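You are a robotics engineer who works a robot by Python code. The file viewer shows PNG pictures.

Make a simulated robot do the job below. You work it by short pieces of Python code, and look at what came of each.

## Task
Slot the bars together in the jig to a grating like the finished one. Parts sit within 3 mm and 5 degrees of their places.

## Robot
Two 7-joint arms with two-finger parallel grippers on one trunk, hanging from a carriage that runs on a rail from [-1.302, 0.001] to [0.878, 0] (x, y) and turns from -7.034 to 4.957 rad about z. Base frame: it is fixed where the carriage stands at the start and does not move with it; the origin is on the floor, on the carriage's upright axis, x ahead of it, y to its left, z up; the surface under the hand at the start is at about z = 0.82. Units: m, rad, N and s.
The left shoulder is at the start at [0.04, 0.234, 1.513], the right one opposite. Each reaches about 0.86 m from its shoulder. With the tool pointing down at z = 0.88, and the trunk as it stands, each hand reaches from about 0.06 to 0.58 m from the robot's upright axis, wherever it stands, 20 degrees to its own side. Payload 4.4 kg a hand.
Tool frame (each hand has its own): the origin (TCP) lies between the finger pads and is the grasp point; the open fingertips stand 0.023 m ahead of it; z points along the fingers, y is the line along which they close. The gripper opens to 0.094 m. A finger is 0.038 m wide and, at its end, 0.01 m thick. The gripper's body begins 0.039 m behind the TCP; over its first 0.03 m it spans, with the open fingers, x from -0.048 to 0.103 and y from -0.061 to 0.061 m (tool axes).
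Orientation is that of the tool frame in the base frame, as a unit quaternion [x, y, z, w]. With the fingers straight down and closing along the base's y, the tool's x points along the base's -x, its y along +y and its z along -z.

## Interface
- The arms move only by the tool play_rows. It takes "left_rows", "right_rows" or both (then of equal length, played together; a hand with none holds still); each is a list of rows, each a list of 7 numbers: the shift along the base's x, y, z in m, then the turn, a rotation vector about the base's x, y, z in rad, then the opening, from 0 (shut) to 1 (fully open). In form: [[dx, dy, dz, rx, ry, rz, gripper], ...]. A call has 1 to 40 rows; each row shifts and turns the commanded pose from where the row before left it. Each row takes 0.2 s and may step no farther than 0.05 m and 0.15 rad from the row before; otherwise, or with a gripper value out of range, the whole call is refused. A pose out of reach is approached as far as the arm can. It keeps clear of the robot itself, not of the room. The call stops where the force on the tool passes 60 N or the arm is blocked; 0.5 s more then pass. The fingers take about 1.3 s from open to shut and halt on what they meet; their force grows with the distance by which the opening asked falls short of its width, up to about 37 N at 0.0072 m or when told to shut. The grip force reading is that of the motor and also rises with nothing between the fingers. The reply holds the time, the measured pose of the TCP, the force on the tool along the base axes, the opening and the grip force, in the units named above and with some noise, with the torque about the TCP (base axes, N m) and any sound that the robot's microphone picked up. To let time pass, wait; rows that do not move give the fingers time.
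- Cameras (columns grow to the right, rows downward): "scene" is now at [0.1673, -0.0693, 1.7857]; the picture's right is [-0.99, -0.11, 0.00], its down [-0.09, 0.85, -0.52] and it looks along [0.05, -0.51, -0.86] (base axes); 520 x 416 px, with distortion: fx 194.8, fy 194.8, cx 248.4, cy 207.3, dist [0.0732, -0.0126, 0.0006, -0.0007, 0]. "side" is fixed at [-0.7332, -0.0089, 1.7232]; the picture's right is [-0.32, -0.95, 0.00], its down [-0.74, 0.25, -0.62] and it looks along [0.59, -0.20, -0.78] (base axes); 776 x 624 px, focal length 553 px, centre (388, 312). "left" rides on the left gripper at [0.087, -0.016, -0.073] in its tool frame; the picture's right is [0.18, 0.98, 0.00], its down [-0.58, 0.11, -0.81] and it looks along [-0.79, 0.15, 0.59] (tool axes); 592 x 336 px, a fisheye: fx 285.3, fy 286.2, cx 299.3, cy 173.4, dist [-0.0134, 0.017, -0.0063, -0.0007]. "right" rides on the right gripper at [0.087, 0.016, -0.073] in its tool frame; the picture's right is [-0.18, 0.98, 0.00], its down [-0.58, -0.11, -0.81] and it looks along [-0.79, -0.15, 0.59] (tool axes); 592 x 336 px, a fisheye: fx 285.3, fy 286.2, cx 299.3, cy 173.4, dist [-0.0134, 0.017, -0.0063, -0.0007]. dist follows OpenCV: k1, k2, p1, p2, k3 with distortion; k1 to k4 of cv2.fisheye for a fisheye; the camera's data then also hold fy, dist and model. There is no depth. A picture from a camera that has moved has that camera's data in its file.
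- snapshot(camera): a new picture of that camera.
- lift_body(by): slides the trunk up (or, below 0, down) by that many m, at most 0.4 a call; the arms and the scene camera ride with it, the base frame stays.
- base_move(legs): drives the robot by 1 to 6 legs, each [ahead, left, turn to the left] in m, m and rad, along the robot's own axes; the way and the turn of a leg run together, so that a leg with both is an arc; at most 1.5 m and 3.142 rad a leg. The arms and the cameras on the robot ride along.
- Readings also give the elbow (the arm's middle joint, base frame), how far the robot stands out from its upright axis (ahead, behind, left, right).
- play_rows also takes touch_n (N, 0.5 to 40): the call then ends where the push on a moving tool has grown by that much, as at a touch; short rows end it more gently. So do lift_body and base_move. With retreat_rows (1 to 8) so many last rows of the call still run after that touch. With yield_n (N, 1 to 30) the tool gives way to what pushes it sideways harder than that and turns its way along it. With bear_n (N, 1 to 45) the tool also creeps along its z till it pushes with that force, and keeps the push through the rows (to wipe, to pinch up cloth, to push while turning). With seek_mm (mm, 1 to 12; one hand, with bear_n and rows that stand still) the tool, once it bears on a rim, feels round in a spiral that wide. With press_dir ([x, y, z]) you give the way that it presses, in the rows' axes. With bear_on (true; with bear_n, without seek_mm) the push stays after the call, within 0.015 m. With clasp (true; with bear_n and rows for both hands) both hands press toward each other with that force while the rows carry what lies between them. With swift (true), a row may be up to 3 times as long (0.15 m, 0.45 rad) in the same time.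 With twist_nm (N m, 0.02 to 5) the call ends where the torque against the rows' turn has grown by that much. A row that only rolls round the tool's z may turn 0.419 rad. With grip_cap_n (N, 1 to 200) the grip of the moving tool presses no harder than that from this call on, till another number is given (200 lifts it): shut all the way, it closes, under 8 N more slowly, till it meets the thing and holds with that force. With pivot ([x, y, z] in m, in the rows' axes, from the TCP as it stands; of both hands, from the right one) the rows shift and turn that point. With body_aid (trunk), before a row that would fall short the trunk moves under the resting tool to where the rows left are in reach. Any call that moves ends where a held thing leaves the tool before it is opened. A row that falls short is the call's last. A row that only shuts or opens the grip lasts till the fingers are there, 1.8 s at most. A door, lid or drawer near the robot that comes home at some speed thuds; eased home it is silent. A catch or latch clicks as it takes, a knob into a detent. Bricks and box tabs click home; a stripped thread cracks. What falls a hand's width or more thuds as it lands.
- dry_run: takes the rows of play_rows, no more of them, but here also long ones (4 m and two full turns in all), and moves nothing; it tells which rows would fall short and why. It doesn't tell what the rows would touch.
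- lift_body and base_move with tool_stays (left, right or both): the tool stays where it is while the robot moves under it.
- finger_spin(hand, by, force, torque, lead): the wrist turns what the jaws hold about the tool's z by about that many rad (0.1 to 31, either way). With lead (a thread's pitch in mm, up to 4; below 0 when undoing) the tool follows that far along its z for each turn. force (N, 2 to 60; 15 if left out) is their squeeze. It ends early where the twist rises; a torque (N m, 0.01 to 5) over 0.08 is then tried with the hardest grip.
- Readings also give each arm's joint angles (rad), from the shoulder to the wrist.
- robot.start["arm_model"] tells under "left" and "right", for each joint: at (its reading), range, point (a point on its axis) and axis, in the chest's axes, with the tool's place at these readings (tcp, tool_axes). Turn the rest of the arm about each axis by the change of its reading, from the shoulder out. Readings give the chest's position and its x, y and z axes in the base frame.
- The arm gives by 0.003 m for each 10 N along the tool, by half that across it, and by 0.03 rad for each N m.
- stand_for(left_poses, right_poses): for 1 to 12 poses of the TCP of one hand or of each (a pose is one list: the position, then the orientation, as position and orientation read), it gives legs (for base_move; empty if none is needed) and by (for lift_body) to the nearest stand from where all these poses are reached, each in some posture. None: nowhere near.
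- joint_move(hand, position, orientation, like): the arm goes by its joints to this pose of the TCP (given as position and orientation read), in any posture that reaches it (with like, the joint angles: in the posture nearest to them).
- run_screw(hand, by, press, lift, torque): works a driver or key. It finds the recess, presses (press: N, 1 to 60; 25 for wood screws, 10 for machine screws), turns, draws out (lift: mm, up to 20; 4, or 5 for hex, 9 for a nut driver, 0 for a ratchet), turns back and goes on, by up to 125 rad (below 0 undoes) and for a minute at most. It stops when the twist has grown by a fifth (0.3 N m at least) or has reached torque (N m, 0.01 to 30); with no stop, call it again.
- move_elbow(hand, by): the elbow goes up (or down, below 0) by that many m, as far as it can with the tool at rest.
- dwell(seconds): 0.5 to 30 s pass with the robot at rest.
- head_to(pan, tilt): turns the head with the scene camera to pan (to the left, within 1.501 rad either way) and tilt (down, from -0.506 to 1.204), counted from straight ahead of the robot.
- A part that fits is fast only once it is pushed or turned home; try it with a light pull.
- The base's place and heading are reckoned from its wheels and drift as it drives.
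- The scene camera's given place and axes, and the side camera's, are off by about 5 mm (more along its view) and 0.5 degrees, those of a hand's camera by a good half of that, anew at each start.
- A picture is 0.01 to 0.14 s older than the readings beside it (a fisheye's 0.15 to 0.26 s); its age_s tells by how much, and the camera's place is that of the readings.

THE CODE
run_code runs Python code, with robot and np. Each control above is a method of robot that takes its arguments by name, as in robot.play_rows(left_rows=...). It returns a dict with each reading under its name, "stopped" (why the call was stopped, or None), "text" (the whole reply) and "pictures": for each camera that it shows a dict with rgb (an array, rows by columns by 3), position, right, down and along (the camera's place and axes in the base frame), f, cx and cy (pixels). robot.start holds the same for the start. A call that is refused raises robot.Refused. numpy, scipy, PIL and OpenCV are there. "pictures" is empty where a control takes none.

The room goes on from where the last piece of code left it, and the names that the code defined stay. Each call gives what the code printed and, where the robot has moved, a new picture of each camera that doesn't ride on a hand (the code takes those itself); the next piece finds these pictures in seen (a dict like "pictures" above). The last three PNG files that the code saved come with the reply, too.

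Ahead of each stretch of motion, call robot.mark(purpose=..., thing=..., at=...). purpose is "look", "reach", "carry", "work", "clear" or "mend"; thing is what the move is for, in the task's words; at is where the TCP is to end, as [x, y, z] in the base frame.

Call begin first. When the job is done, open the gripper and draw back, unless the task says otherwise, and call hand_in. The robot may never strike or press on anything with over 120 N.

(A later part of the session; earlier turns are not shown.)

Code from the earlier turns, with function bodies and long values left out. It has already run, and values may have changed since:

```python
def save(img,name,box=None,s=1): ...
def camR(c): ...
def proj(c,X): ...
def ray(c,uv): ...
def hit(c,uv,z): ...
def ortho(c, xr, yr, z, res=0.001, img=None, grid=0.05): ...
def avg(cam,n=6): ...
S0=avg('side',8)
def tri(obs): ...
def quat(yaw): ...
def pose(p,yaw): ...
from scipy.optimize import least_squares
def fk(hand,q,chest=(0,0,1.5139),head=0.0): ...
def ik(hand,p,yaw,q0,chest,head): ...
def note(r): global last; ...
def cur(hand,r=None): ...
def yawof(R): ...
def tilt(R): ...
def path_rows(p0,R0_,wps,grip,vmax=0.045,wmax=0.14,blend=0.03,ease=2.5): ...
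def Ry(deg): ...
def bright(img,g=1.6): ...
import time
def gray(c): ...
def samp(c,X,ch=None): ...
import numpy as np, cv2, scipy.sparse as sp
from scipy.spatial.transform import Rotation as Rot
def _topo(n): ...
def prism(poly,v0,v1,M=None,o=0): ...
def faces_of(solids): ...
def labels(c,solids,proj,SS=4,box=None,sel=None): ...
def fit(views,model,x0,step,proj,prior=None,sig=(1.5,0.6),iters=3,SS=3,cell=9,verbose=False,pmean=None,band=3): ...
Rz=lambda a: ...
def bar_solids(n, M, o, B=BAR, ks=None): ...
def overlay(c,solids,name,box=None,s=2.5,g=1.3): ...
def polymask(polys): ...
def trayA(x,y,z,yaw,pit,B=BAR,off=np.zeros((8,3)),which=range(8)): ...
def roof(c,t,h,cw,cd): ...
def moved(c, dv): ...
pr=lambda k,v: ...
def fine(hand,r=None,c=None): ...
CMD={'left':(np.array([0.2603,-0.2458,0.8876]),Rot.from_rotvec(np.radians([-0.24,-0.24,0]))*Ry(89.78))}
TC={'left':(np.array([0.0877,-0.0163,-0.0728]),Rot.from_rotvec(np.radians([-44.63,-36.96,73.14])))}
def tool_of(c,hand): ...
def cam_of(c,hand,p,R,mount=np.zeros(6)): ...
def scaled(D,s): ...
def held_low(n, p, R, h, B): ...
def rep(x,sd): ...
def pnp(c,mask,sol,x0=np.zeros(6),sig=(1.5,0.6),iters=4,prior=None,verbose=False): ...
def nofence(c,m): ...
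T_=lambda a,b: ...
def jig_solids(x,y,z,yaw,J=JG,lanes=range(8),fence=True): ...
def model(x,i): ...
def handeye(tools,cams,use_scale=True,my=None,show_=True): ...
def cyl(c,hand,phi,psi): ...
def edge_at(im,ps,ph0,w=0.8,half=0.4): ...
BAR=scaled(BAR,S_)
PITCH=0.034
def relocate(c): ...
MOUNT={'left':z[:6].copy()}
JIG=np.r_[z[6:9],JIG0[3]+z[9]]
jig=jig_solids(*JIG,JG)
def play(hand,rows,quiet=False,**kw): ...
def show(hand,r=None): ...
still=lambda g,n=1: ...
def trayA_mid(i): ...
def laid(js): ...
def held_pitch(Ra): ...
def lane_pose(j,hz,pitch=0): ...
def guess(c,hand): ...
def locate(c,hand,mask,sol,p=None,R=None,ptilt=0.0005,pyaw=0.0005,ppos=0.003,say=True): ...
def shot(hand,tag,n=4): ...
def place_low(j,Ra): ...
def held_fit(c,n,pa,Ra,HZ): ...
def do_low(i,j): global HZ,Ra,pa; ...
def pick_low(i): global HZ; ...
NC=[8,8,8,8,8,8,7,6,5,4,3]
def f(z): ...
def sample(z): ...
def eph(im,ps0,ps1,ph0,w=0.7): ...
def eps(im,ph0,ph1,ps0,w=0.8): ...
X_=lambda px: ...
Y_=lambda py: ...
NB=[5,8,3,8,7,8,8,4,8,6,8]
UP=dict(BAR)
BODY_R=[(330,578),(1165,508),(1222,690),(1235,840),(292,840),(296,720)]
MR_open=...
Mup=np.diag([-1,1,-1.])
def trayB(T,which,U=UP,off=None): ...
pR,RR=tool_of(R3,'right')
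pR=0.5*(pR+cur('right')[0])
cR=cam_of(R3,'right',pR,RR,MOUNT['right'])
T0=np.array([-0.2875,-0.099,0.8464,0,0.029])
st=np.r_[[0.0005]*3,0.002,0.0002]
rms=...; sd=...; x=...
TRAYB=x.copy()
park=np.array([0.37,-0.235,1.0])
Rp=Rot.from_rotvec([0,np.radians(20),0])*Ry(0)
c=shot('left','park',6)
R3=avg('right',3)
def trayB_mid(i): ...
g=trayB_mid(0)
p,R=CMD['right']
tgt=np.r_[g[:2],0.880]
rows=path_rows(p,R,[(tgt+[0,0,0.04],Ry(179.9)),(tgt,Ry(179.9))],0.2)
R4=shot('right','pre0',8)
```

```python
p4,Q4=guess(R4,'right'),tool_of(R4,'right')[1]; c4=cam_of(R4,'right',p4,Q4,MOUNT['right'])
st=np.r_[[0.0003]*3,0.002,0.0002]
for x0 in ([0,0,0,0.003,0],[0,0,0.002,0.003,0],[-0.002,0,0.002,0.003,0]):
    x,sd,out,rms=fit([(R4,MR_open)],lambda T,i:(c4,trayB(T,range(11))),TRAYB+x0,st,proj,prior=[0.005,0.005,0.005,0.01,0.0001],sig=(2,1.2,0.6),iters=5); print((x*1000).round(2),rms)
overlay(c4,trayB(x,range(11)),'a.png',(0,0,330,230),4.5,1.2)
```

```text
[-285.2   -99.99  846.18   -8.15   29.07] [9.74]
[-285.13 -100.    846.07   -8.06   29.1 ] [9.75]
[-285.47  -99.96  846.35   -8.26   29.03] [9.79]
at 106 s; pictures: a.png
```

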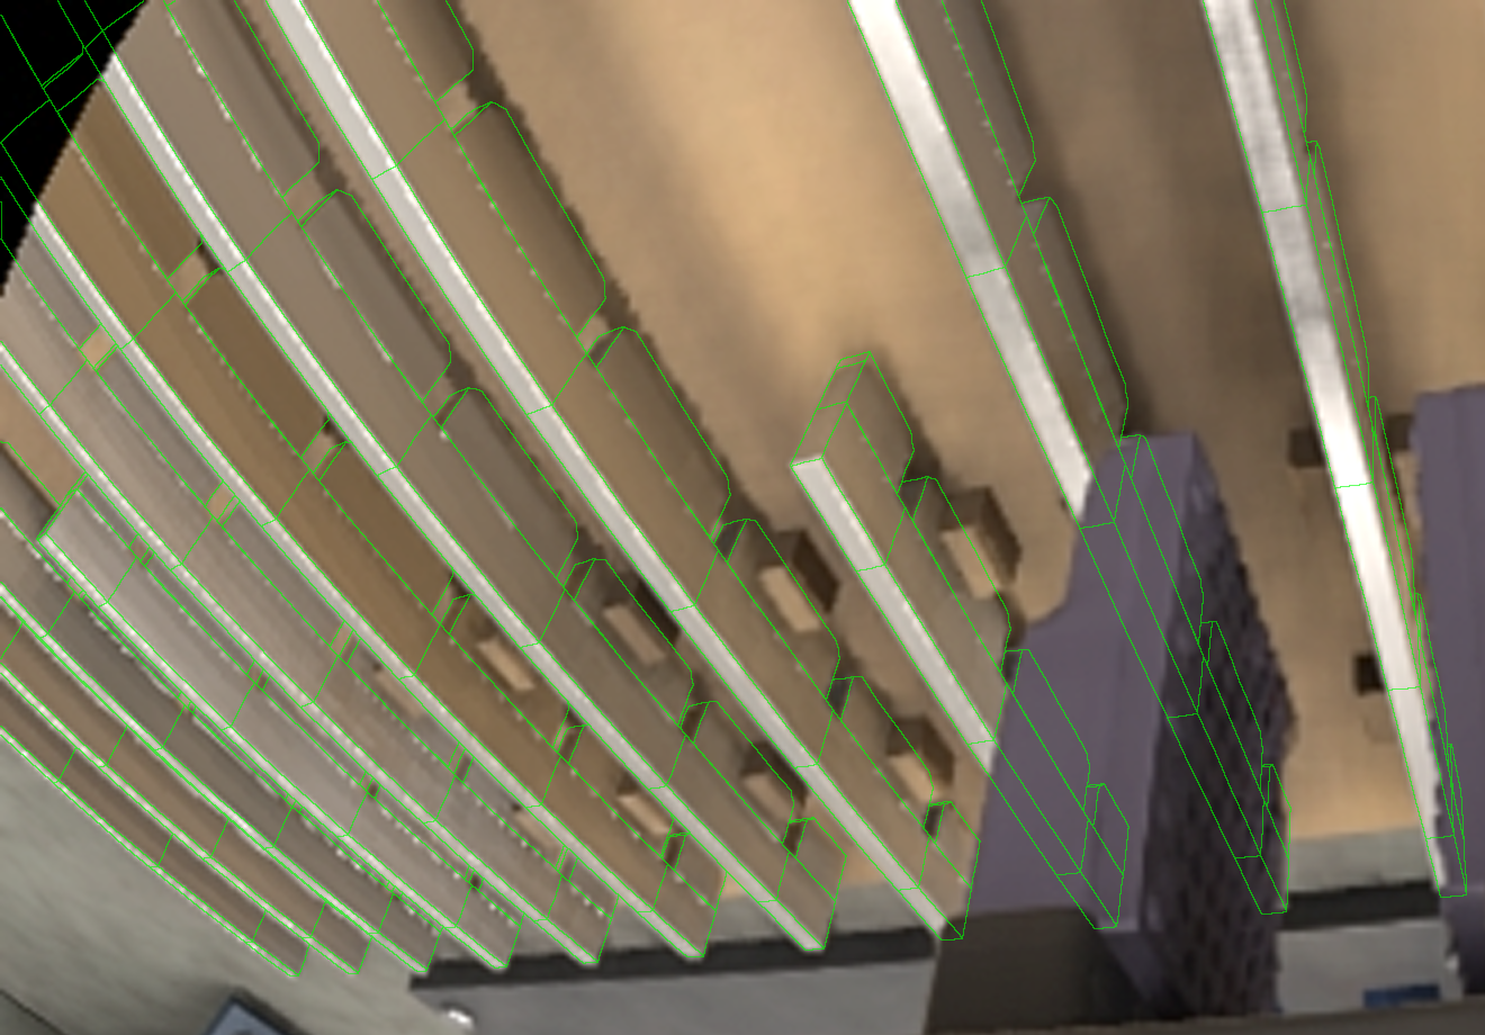

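```python
TRAYB=np.r_[x[:3],-0.002,0.02905]
def trayB(T,which,U=None,off=None,blocks=False):
    U=UP if U is None else U; off=OFFB if off is None else off; out=[]
    for i in which:
        o=T[:3]+Rz(T[3])@np.array([off[i,0],-i*T[4]+off[i,1],-U['H']]); out+=bar_solids(NB[i],Rz(T[3]+off[i,2])@Mup,o,U)
    return out
OFFB=np.zeros((11,3))
MS=np.zeros((624,776),bool); MS[350:600,330:610]=True
# side camera's own place first, by the bars' ends
sob=[((0,1),(354.7,412.3)),((0,-1),(384.8,504)),((1,-1),(425,563)),((10,1),(504,368.3)),((10,-1),(579.7,507)),((6,1),(446.3,385.2)),((6,-1),(513.3,531.3))]
def f(z):
    X=np.array([TRAYB[:3]+Rz(TRAYB[3])@np.array([0.017 if e>0 else -(NB[i]-0.5)*PITCH,-i*TRAYB[4],0]) for (i,e),_ in sob])
    return np.r_[(proj(moved(S0,z),X)-np.array([u for _,u in sob])+0.4).ravel(),z[:3]/0.02,z[3:]/0.02]
s=least_squares(f,np.zeros(6)); print(s.x.round(4),np.abs(s.fun[:14]).max().round(2))
cams=[moved(S0,s.x),cR,c4]; masks=[MS,MR_open,MR_open]; uk=['t','s','w','cw','cd','H']
def model(x,i):
    U=dict(UP); U.update(zip(uk,x[18:24]))
    return moved(cams[i],x[6*i:6*i+6]),trayB(TRAYB,range(11) if i!=1 else range(5,11),U,x[24:].reshape(11,3))
x0=np.r_[np.zeros(6),0,0,0,0,0,0.002,0,0,0,0,0,0.006,[UP[k] for k in uk],np.zeros(33)]
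x0[6:9]=[0.0007,0,0.002]
st=np.r_[[0.001]*3,[0.001]*3,[0.0004]*3,[0.002]*3,[0.0003]*3,[0.002]*3,[0.0003]*5,0,np.tile([0.0004,0.0002,0.002],11)]
prior=np.r_[[0.01]*3,[0.01]*3,[0.004]*3,[0.006]*3,[0.002]*3,[0.006]*3,[0.0005]*5,1e-4,np.tile([0.001,0.0002,0.001],11)]
t0=time.time(); x,sd,out,rms=fit(list(zip([S0,R3,R4],masks)),model,x0,st,proj,prior=prior,sig=(1.2,0.6),iters=4); print(rms,round(time.time()-t0))
print((x[:18]*1000).round(2).reshape(3,6)); pr(uk,x[18:24]); print((x[24:].reshape(11,3).T*1000).round(2)); print((sd[24:].reshape(11,3).T*1000).round(2)); xD=x.copy()
```

```text
[ 0.0058  0.0019 -0.0019 -0.0002  0.0046 -0.001 ] 0.25
[13.24, 8.59, 9.65] 32
[[ -4.99   8.84  -9.07 -11.34  -7.65  -0.19]
 [  0.7    0.06   3.06  -0.08  -0.95   2.84]
 [ -0.35  -1.01   0.74   2.42   1.13   5.9 ]]
{'t': 3.57, 's': 9.92, 'w': 4.69, 'cw': 2.41, 'cd': 1.93, 'H': 20.0}
[[-0.1  -0.35 -0.33 -0.2  -0.02  0.03  0.04  0.18  0.14  0.05  0.7 ]
 [-0.05  0.    0.07  0.03  0.01  0.05  0.06 -0.02  0.06 -0.13 -0.08]
 [ 0.53 -0.02 -0.05 -0.31  0.21 -0.32 -0.28 -0.26  0.5  -0.43  0.18]]
[[0.32 0.31 0.31 0.31 0.31 0.3  0.31 0.31 0.31 0.32 0.32]
 [0.09 0.08 0.08 0.08 0.08 0.07 0.08 0.08 0.08 0.09 0.1 ]
 [0.57 0.5  0.78 0.44 0.47 0.43 0.43 0.59 0.45 0.55 0.52]]
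at 106 s; pictures: none, as the robot has not moved
```

```python
OFFB=xD[24:].reshape(11,3).copy(); UP.update(t=0.0038,s=0.010,w=0.0047,cw=0.0021,cd=0.0019)
def trayB_mid(i): return TRAYB[:3]+Rz(TRAYB[3])@np.array([-(NB[i]-1)/2*PITCH+OFFB[i,0],-i*TRAYB[4]+OFFB[i,1],0])
def tool_from_cam(c,hand):
    m=MOUNT[hand]; R=Rot.from_matrix(camR(c).T)*TC[hand][1].inv()*Rot.from_rotvec(m[3:]).inv()
    return np.array(c['position'])-R.apply(TC[hand][0]+m[:3]),R
pb,Rb=tool_from_cam(moved(c4,xD[12:18]),'right'); print('tool',pb.round(4),np.degrees(yawof(Rb)).round(2),np.degrees(tilt(Rb)).round(2))
GZ=0.0165
g=trayB_mid(0)+[0,0,GZ]; dp=g-pb; dr=(Ry(180+np.degrees(TRAYB[3]))*Rb.inv()).as_rotvec(); dr[2]=0.0; print((dp*1000).round(2),np.degrees(dr).round(2))
rows=[[*(dp*w),*(dr*w),0.2] for w in (0.4,0.4,0.2)]+still(0.2)+still(0.0)
play('right',rows)
R5=shot('right','pick0',8)
save(bright(R5['rgb'],1.2),'a.png',(100,0,400,230),4.5)
```

```text
tool [-0.3537 -0.1004  0.8806] -179.64 [-0.07 -0.07 -0.  ]
[  0.08   0.48 -17.73] [0.07 0.07 0.  ]
right t 107.8 [-0.3538 -0.1003  0.8617] yaw 179.77 F [-1.4, -0.3, -1.5] M [-0.01, 0.01, 0.04] open 0.0033 grip 37.1 |  []
   meas-cmd mm [-0.  -1.3 -0.6] deg [-0.3  -0.18 -0.13]
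at 108 s; pictures: scene, side, a.png
```

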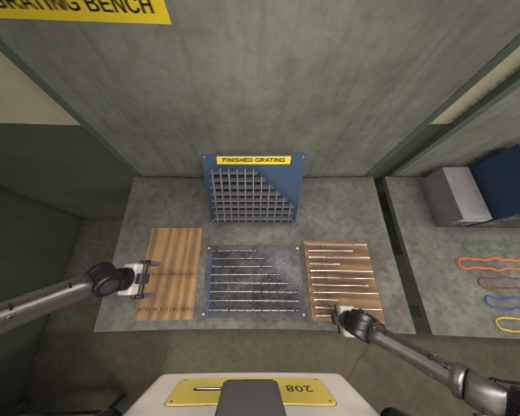

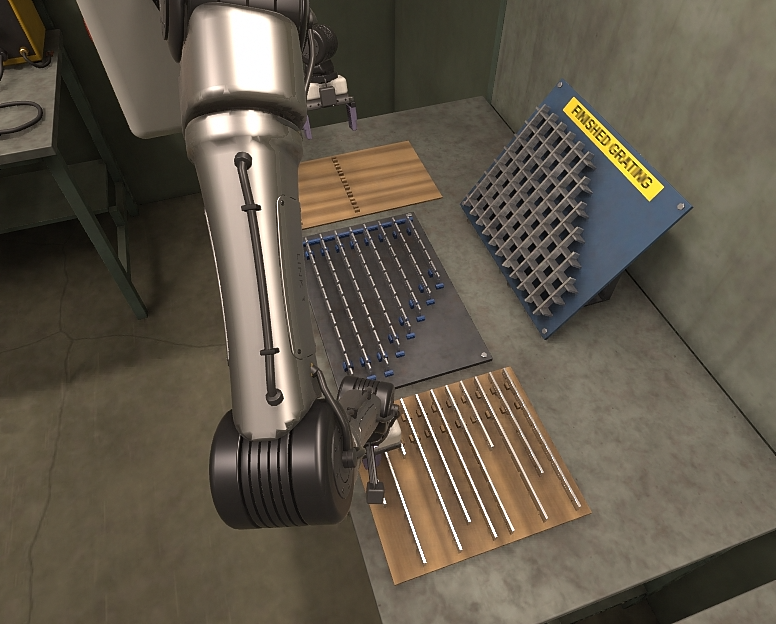

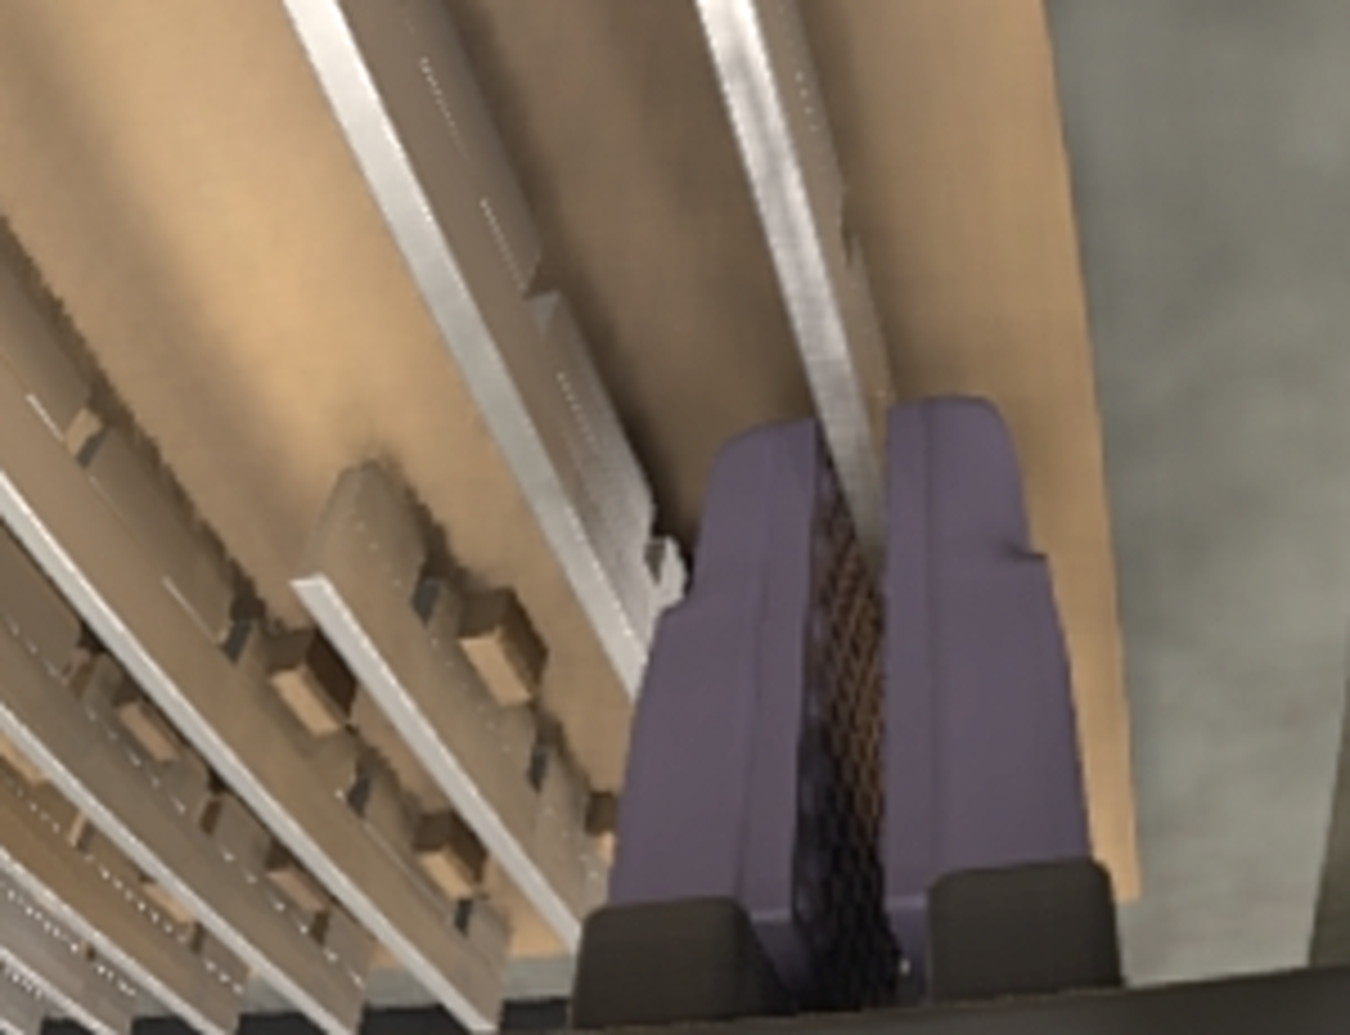

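```python
FL=[(645,240),(703,230),(715,260),(735,310),(735,570),(565,578),(570,503),(588,493),(606,340),(628,328)]; FR=[(740,222),(806,214),(827,298),(838,301),(860,473),(878,548),(735,560),(735,310)]
HELD_R=polymask([BODY_R,FL,FR])
MR_held=polymask([BODY_R,FL,FR,[(625,0),(705,0),(755,220),(750,330),(700,330)]])
def held_up(n,p,R,h,U=None):
    # h: along (tool x of the middle), top (tool z), pitch, side, yaw, roll
    U=UP if U is None else U
    M=R.as_matrix()@Rot.from_rotvec([h[5],h[2],h[4]]).as_matrix()
    o=p+R.apply([h[0],h[3],h[1]])+M@np.array([-(n-1)/2*U['p'],0,U['H']])
    return bar_solids(n,M,o,U,ks=[k for k in range(n+1) if -0.1<k-(n-1)/2-0.5<2.6])
inB=set(range(11))
pa,Ra=locate(R5,'right',MR_held,trayB(TRAYB,range(1,11)),ptilt=0.003,pyaw=0.005)
HZ=Ra.inv().apply(trayB_mid(0)-pa); hp=(Ra.inv()*Ry(180+np.degrees(TRAYB[3]))).as_rotvec(); print((HZ*1000).round(2),np.degrees(hp).round(2))
cc=cam_of(R5,'right',pa,Ra,MOUNT['right'])
st=np.array([0.0004,0.0003,0.005,0.0002,0.005,0.02])
x,sd,out,rms=fit([(R5,HELD_R)],lambda h,i:(cc,held_up(5,pa,Ra,h)),[HZ[0],HZ[2],hp[1],0,0,0],st,proj,prior=[0.002,0.00005,0.001,0.002,0.01,0.02],sig=(1.0,0.6),iters=6,SS=4); print((x*1000).round(2),(sd*1000).round(2),rms)
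overlay(cc,held_up(5,pa,Ra,x)+trayB(TRAYB,range(1,11)),'a.png',(160,0,330,150),7,1.2)
```

```text
locate [-0.56  0.13  0.53] [0.04 0.15 0.52] rms [9.76, 9.75]
[-0.91  0.09 16.57] [-0.05  0.05  0.45]
[-1.87 16.59  0.44 -0.17  7.13  5.23] [0.08 0.05 0.98 0.05 1.   2.64] [10.61]
at 108 s; pictures: a.png
```

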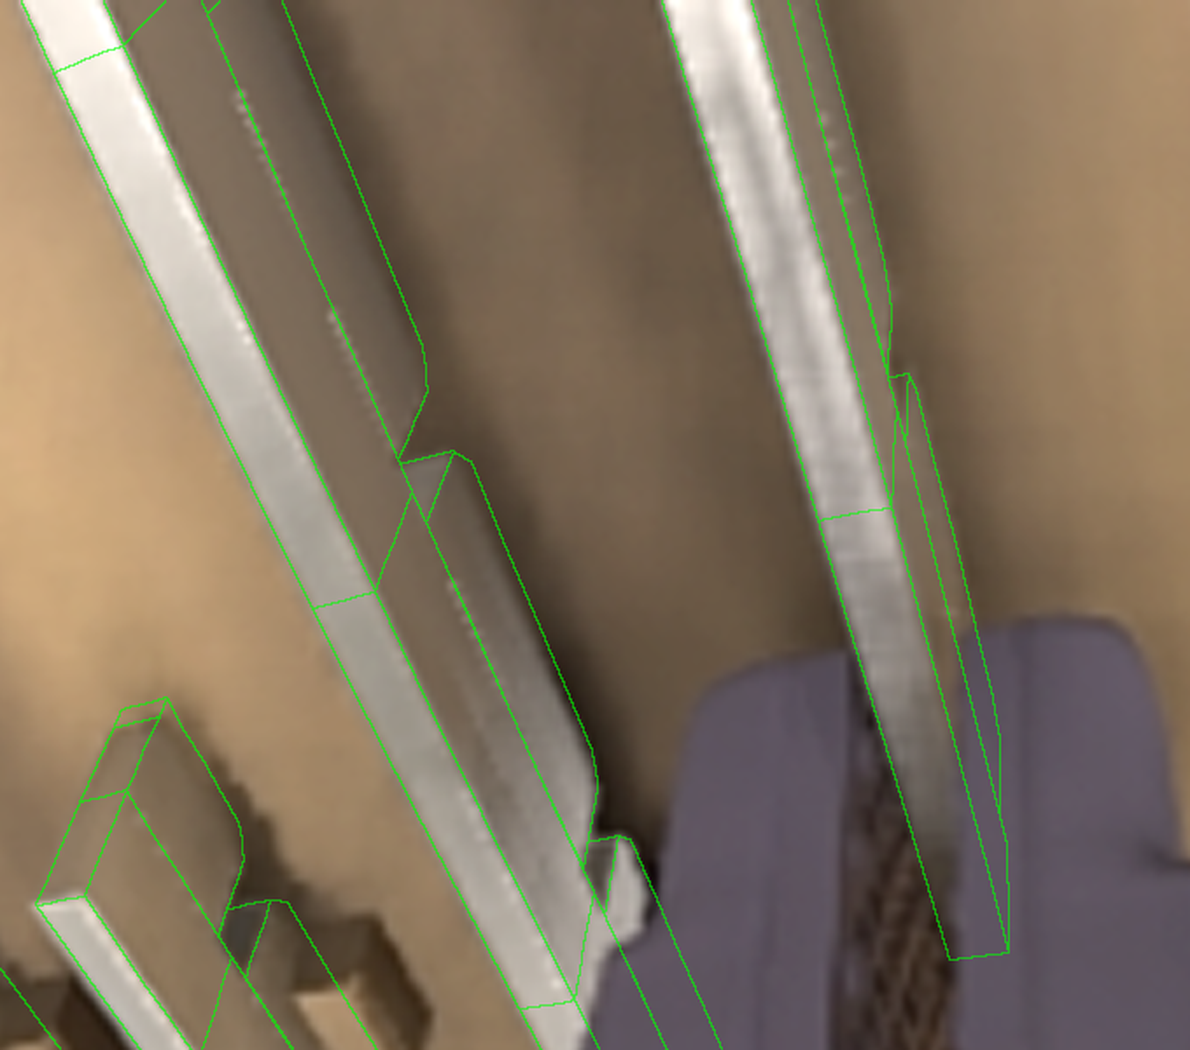

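```python
MOUNT['right']=np.array([0.0003,0.0012,0.0019,0.0,0.0,0.0042])
HZ=np.array([-0.0013,0,0.0166]); HP=0.0006; inB.discard(0); inCol=set()
ROFF=np.array([-0.001,0,0.])     # reading of the right hand minus its place in the jig's frame
def col_pose(k,hz,pitch,up):
    # tool pose with the bar's top `up` above the lower bars' tops
    R=Ry(90+np.degrees(JIG[3]))*Rot.from_rotvec([0,-pitch,0]); mid=JIG[:3]+Rz(JIG[3])@np.array([-k*PITCH,-(NC[k]-1)/2*PITCH,BAR['H']+up])
    return mid-R.apply([hz[0],0,hz[2]]),R
def carry_up(k):
    hov,Rt=col_pose(k,HZ,HP,0.028); hov=hov+ROFF; p,R=CMD['right']
    robot.mark(purpose='carry',thing='%d-slot cross bar'%NC[k],at=list(hov-[0,0,0.0215]))
    rows=path_rows(p,R,[(np.r_[p[:2],0.935],R),(np.r_[hov[:2],0.935],Rt),(hov,Rt)],0.0,blend=0.025)
    t=robot.dry_run(right_rows=rows)['text']; assert t=='every row is in reach',t
    play('right',rows+still(0.0,2))
    return shot('right','hover%d'%k,6)
R6=carry_up(8)
save(bright(R6['rgb'][:240],1.2),'a.png',None,2.5)
```

```text
right t 111.4 [-0.1149 -0.1832  0.9055] yaw 89.84 F [-0.9, -0.5, -0.7] M [0.03, -0.01, 0.01] open 0.0031 grip 36.9 |  []
   meas-cmd mm [-0.3  0.1 -0.5] deg [ 0.03  0.16 -0.05]
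at 111 s; pictures: scene, side, a.png
```

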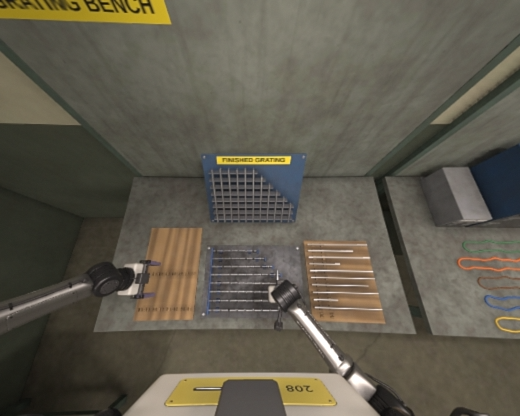

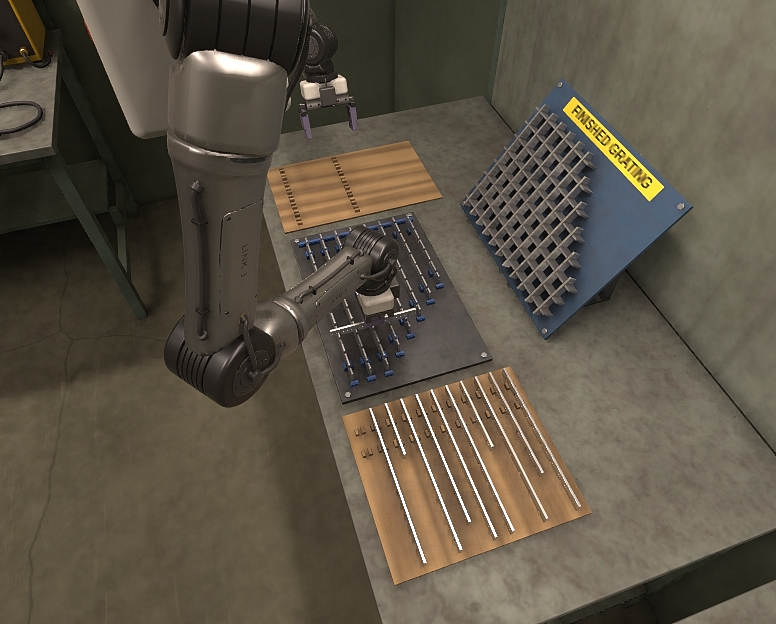

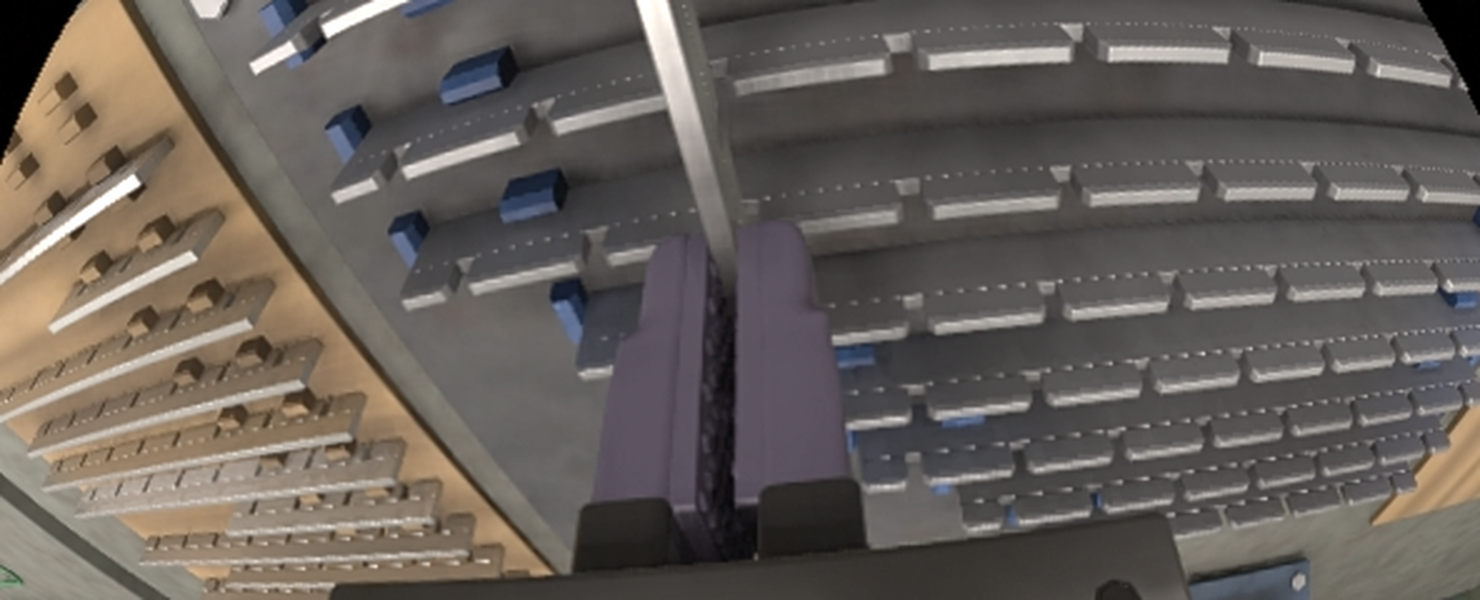

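```python
grid=jig+laid(range(8))
pb,Rb=locate(R6,'right',MR_held,grid,ptilt=0.003,pyaw=0.005)
cc=cam_of(R6,'right',pb,Rb,MOUNT['right'])
st=np.array([0.0004,0.0003,0.005,0.0002,0.005,0.02])
x,sd,out,rms=fit([(R6,HELD_R)],lambda h,i:(cc,held_up(5,pb,Rb,h)),[HZ[0],HZ[2],HP,0,0,0],st,proj,prior=[0.002,0.00005,0.001,0.002,0.01,0.02],sig=(1.0,0.6),iters=6,SS=4); print((x*1000).round(2),(sd*1000).round(2),rms)
pt,Rt=col_pose(8,HZ,HP,0.0); print('to go',((pt-pb)*1000).round(2),np.degrees((Rt*Rb.inv()).as_rotvec()).round(2))
overlay(cc,grid+held_up(5,pb,Rb,x),'a.png',(120,0,440,150),4.5,1.3)
```

```text
locate [ 0.59 -0.37  0.41] [ 0.04  0.01 -0.16] rms [7.97, 7.98]
[ 0.24 16.62  0.24 -0.16  1.6  -7.29] [0.08 0.05 0.99 0.06 1.31 3.89] [13.17]
to go [  0.3    0.23 -28.78] [-0.03 -0.02  0.27]
at 111 s; pictures: a.png
```

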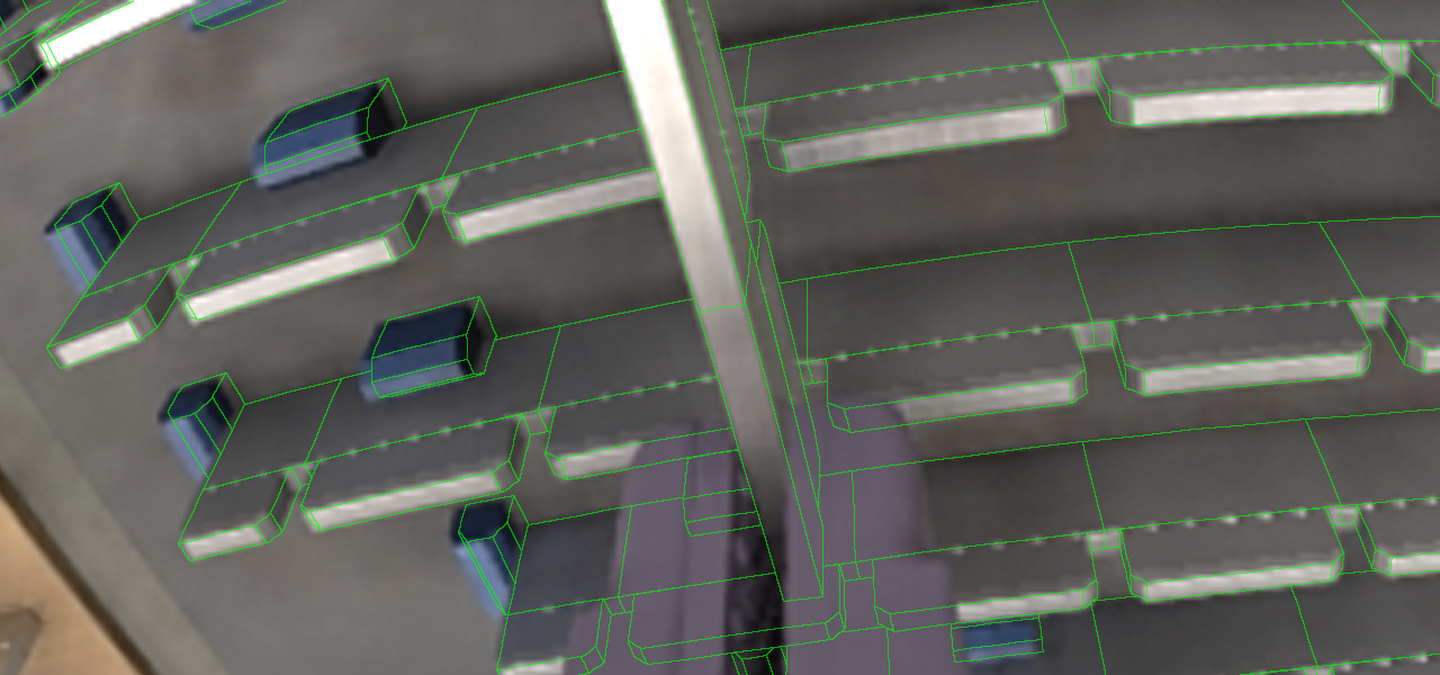

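```python
HZ[0]=-0.001
pt,Rt=col_pose(8,HZ,HP,0.0); dp=pt-pb; dr=(Rt*Rb.inv()).as_rotvec()+[0,0,0.001]
robot.mark(purpose='carry',thing='5-slot cross bar',at=list(CMD['right'][0]+dp+[0,0,0.0064]))
rows=[[dp[0]/2,dp[1]/2,-0.002,*(dr/2),0]]*2+[[0,0,-0.003,0,0,0,0]]*8
r=play('right',rows,touch_n=8)
R7=shot('right','in8',6)
pc,Rc=locate(R7,'right',MR_held,grid,ptilt=0.003,pyaw=0.005); print('over flush',((pc-pt)*1000).round(2),np.degrees((Rc*Rt.inv()).as_rotvec()).round(2))
save(bright(R7['rgb'][:200],1.3),'a.png',(150,0,420,200),5)
```

```text
right t 114.0 [-0.1139 -0.1836  0.8827] yaw 90.32 F [0.5, 0.6, 0.8] M [-0.02, 0.01, -0.02] open 0.0031 grip 37.2 | stopped in row 10 (right hand): the force on the tool changed by as much as []
   meas-cmd mm [ 0.4 -0.3  0.1] deg [0.06 0.19 0.1 ]
  locate [ 0.58 -0.79  0.86] [-0.   -0.11 -0.12] rms [8.11, 8.11]
over flush [ 0.06 -0.53  5.95] [-0.01 -0.07  0.33]
at 114 s; pictures: scene, side, a.png
```

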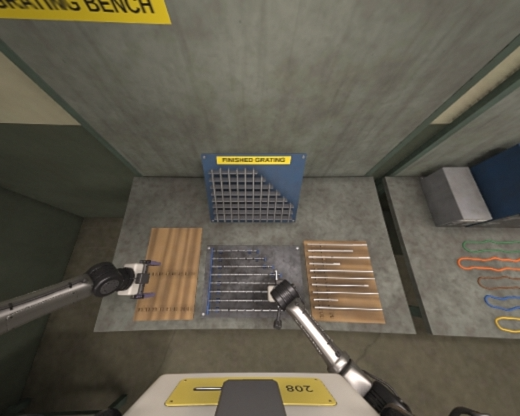

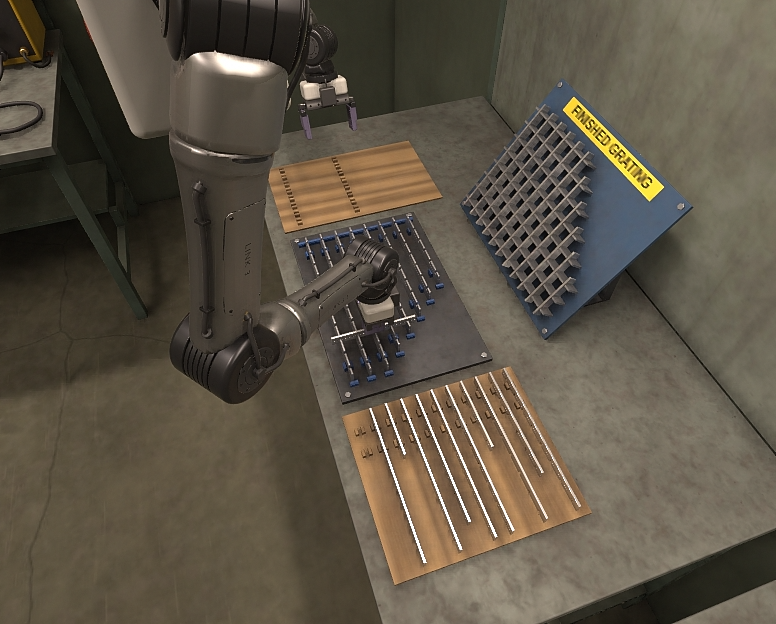

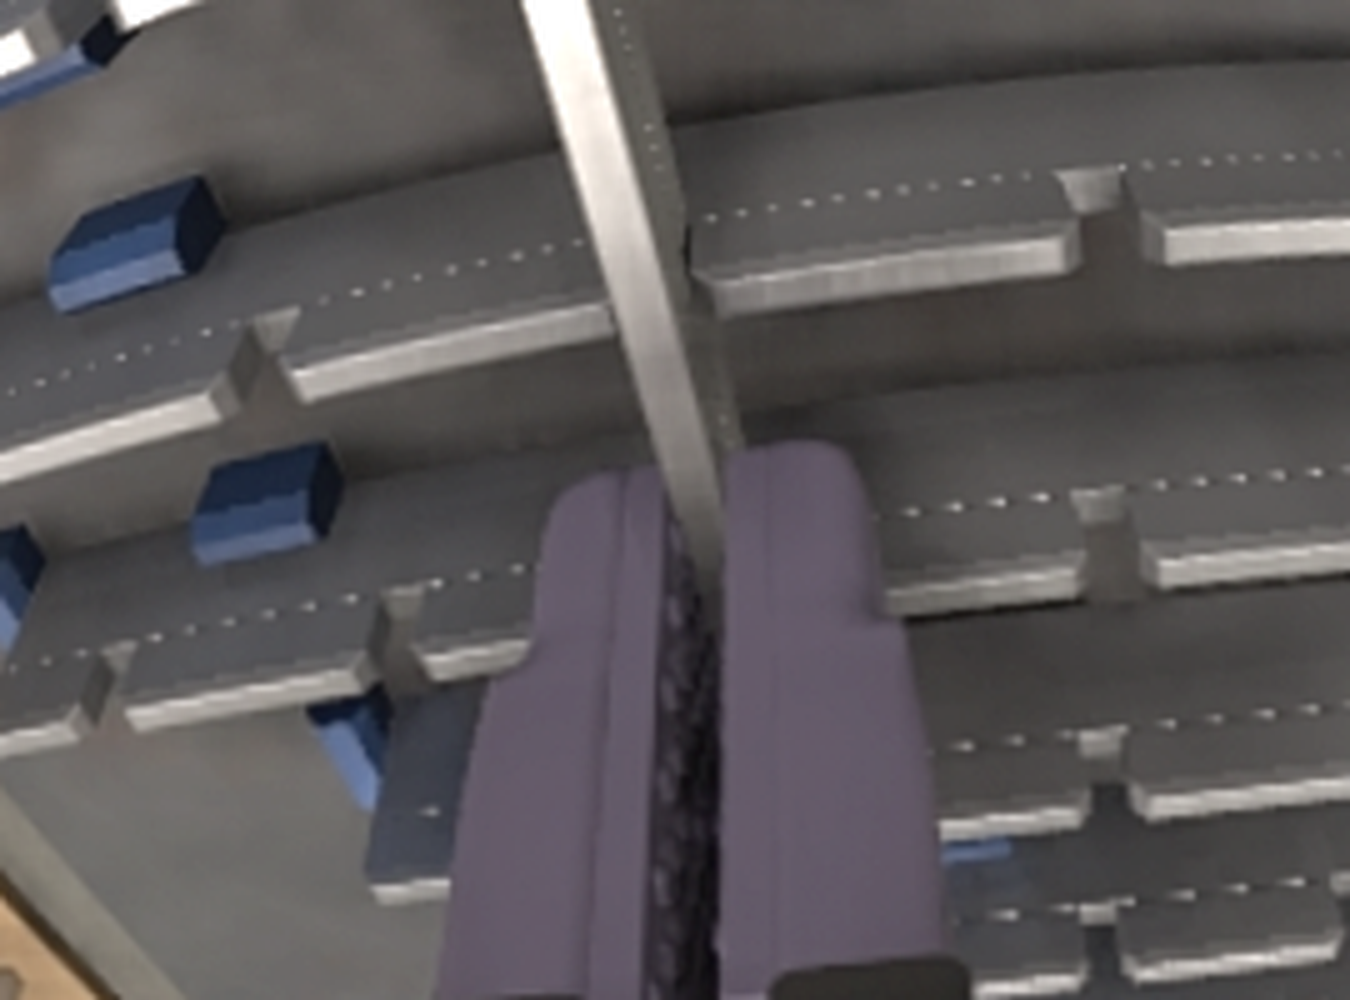

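```python
robot.mark(purpose='clear',thing='5-slot cross bar',at=list(CMD['right'][0]+[0,0,0.009]))
r=play('right',still(0.2)+[[0,0,0.0045,0,0,0,0.2]]*2+still(0.2,2))
R8=shot('right','rel8',6)
save(bright(R8['rgb'][:230],1.3),'a.png',(150,0,420,230),5)
pc,Rc=locate(R8,'right',MR_open&polymask([[(625,0),(725,0),(790,300),(790,570),(700,570)]]),grid,ptilt=0.003,pyaw=0.005); print('tool over flush pose',((pc-pt)*1000).round(2))
```

```text
right t 115.8 [-0.1149 -0.183   0.8914] yaw 90.32 F [-0.8, 0.1, -0.7] M [0.01, 0.02, -0.03] open 0.0191 grip 0.1 |  []
   meas-cmd mm [-0.6  0.3 -0.2] deg [0.06 0.19 0.1 ]
  locate [ 1.26 -0.25  1.29] [-0.1  -0.13 -0.15] rms [7.8, 7.84]
tool over flush pose [ 0.19 -0.26 15.11]
at 116 s; pictures: scene, side, a.png
```

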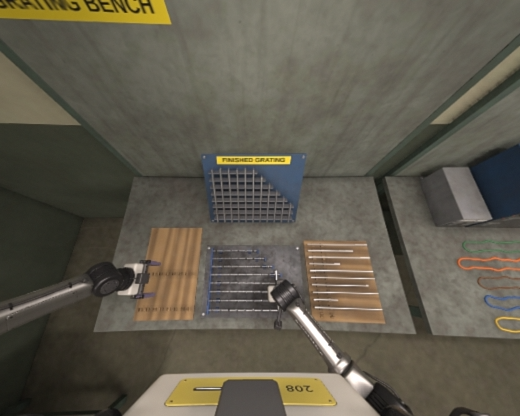

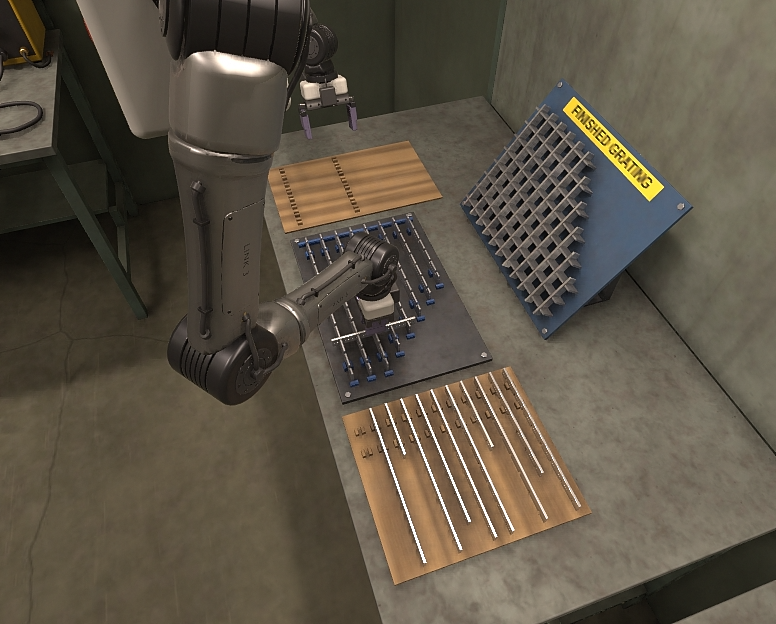

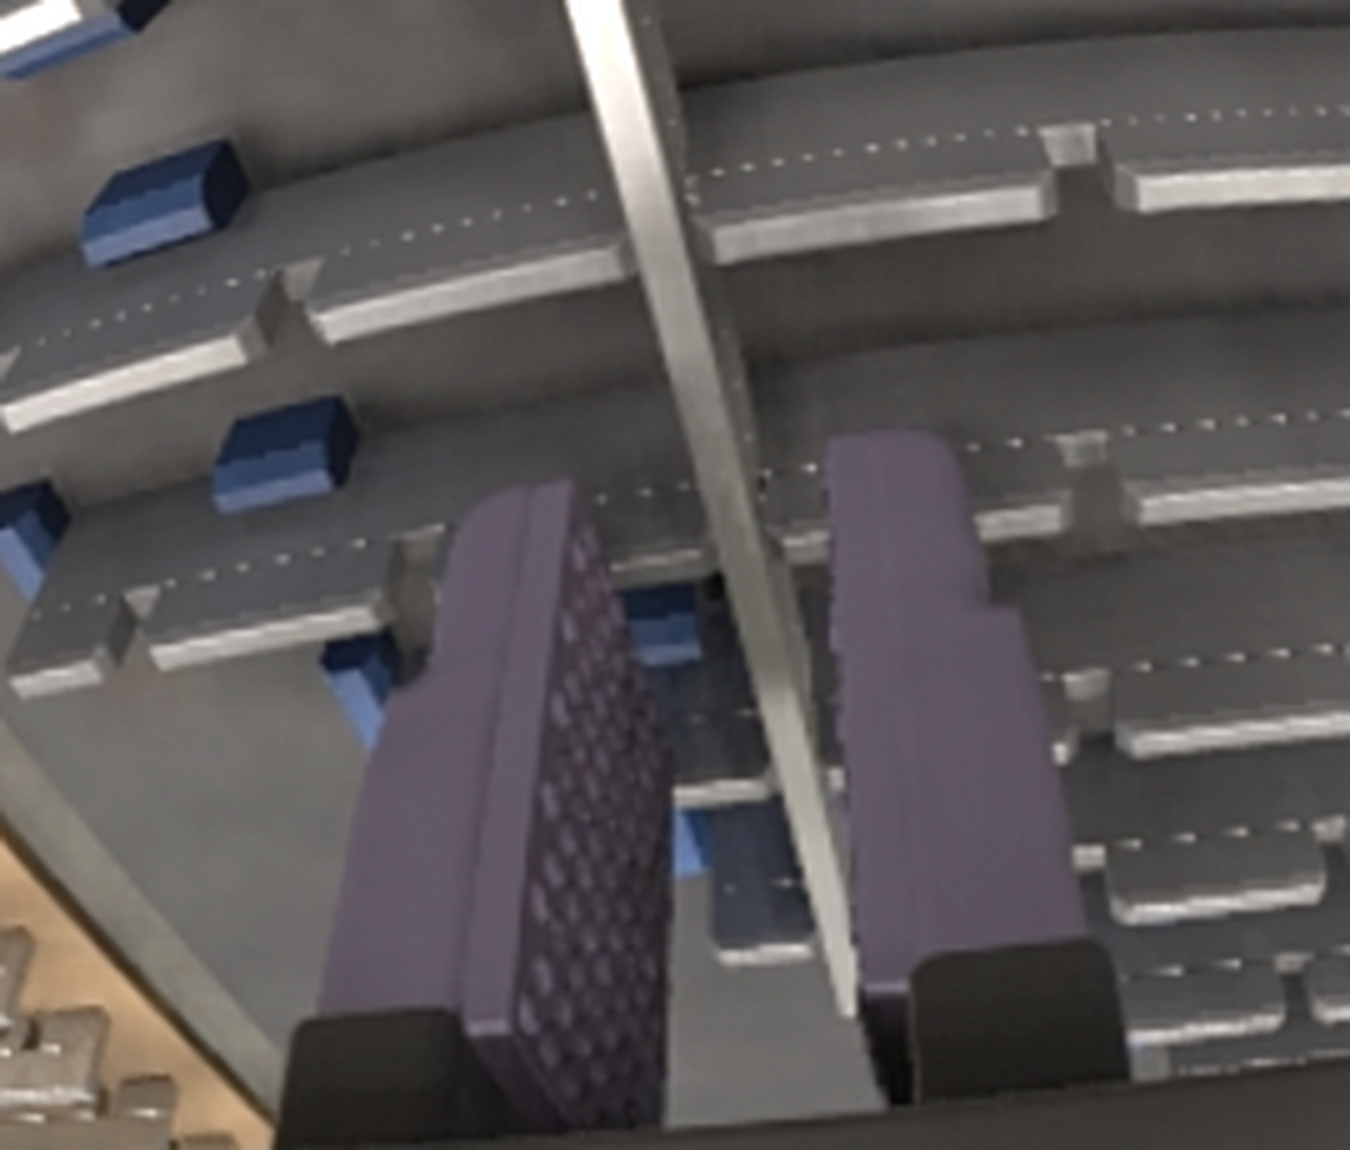

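```python
def cross(k,dz=0,dx=0,dy=0,pitch=0):
    n=NC[k]; M=Rz(JIG[3])@Rot.from_rotvec([pitch,0,0]).as_matrix()@np.array([[0,-1,0],[-1,0,0],[0,0,-1.]])
    mid=JIG[:3]+Rz(JIG[3])@np.array([-k*PITCH+dx,-(n-1)/2*PITCH+dy,BAR['H']+dz])
    return bar_solids(n,M,mid+M@np.array([-(n-1)/2*PITCH,0,UP['H']]),UP)
cc=cam_of(R8,'right',pc,Rc,MOUNT['right'])
ims=[]
for dz in (0,0.003):
    im=cv2.resize(bright(R8['rgb'],1.3),None,fx=8,fy=8,interpolation=cv2.INTER_CUBIC)
    for sx in (-0.002,0.002):
        X=np.array([JIG[:3]+Rz(JIG[3])@np.array([-8*PITCH+sx,y,0.03+dz]) for y in np.linspace(-0.02,-4.5*PITCH,30)])
        cv2.polylines(im,[np.round((proj(cc,X)+0.5)*8).astype(np.int32)],False,(0,255,0),1)
    ims.append(im[8*110:8*215,8*280:8*340])
for nm,c in (('side',avg('side',4)),):
    ims.append(cv2.resize(bright(c['rgb'][290:360,320:430],1.3),None,fx=840/70,fy=840/70,interpolation=cv2.INTER_CUBIC)[:840,:640])
save(np.hstack(ims),'a.png')
```

```text
at 116 s; pictures: a.png
```

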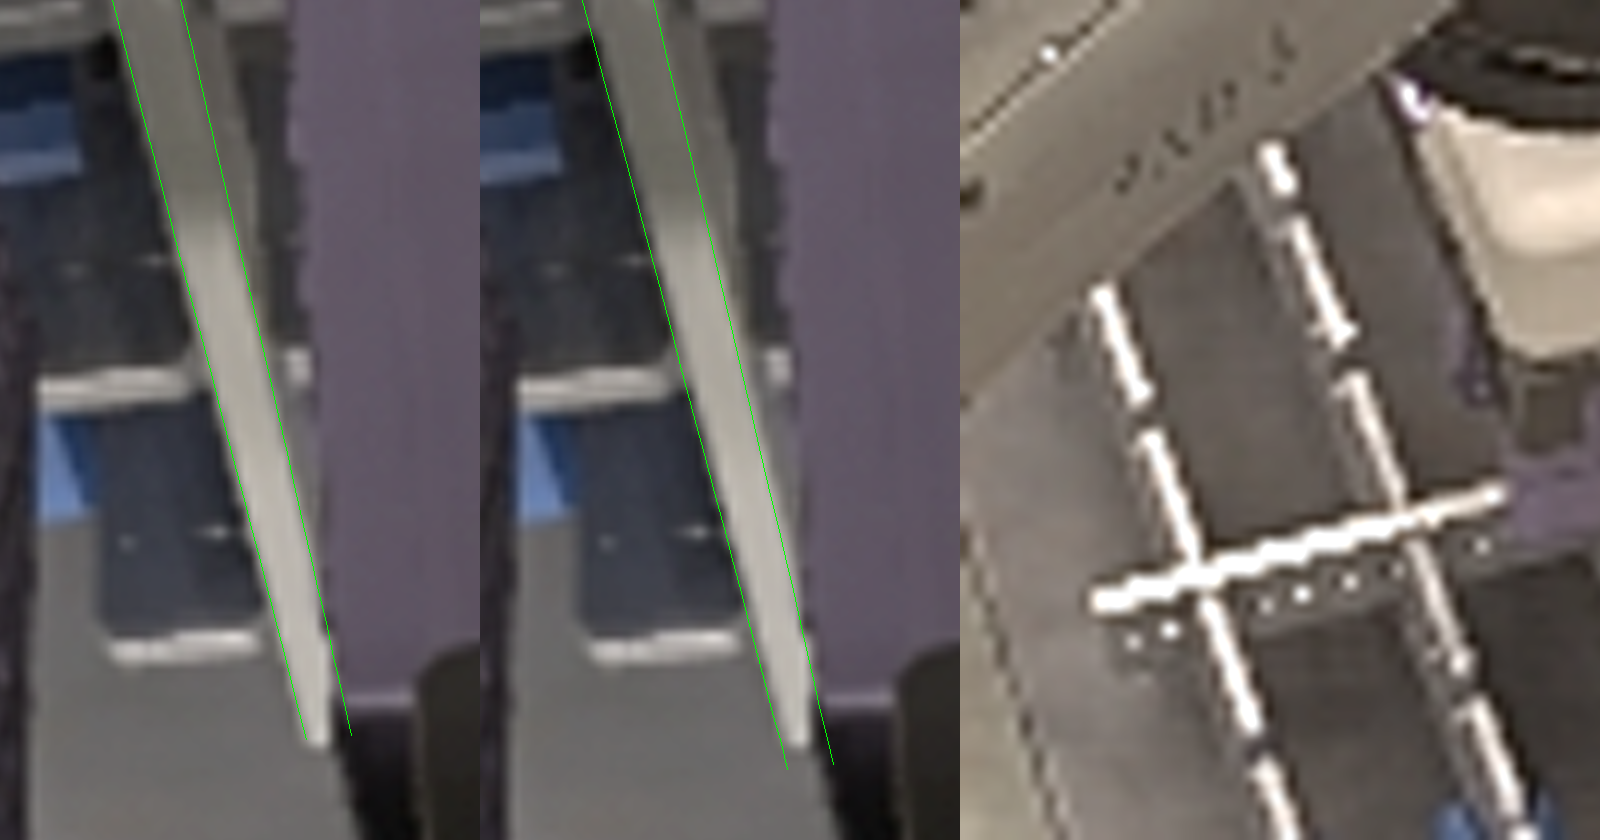

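```python
Sa=avg('side',8)
robot.mark(purpose='work',thing='5-slot cross bar (press home)',at=list(CMD['right'][0]-[0,0,0.009]))
play('right',still(0.0),quiet=True)
r=play('right',[[0,0,-0.003,0,0,0,0]]*2+[[0,0,-0.002,0,0,0,0]]*7,touch_n=25)
print(r['text'].split('\n')[-3:])
R9=shot('right','press8',6); Sb=avg('side',8)
pd_,Rd=locate(R9,'right',MR_held,grid,ptilt=0.003,pyaw=0.005); print('tool over flush pose',((pd_-pt)*1000).round(2))
cS=moved(cams[0],xD[:6])
def side_line(c,k,ys):
    c=dict(cS,rgb=c['rgb']); c.pop('g',None); out=[]
    for y in ys:
        zz=np.arange(-0.015,0.015,0.0002); X=JIG[:3]+np.stack(np.broadcast_arrays(-k*PITCH,-(y+np.linspace(-0.2,0.2,9))[:,None]*PITCH,0.03+zz[None]),-1)@Rz(JIG[3]).T
        pr_=samp(c,X).mean(0); w=np.clip(pr_-0.7*pr_.max(),0,None); out.append((w@zz)/w.sum())
    return (np.array(out)*1000).round(2)
print(side_line(Sa,8,[0.5,3.5,4.3]),side_line(Sb,8,[0.5,3.5,4.3]))
```

```text
right t 119.2 [-0.1121 -0.1845  0.8836] yaw 90.32 F [0.1, 0.7, 0.4] M [-0.01, -0.01, 0.0] open 0.0 grip 27.5 | stopped in row 9 (right hand): the force on the tool changed by as much as  []
   meas-cmd mm [ 2.2 -1.2 -0. ] deg [0.06 0.19 0.1 ]
['chest axes: [[0.0085, -1.0, 0.0], [1.0, 0.0085, 0.0], [0.0, 0.0, 1.0]]', 'head pan, tilt: [0.0, 1.199]', "stopped in row 9 (right hand): the force on the tool changed by as much as was asked; the commanded pose now lies on the row's line, as far along as the tool got"]
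  locate [ 1.15 -0.38  0.2 ] [-0.08 -0.07 -0.14] rms [8.39, 8.57, 8.38]
tool over flush pose [ 1.34 -0.48  5.87]
[-2.8  -0.33  0.4 ] [-2.83 -0.42  0.35]
at 119 s; pictures: scene, side
```

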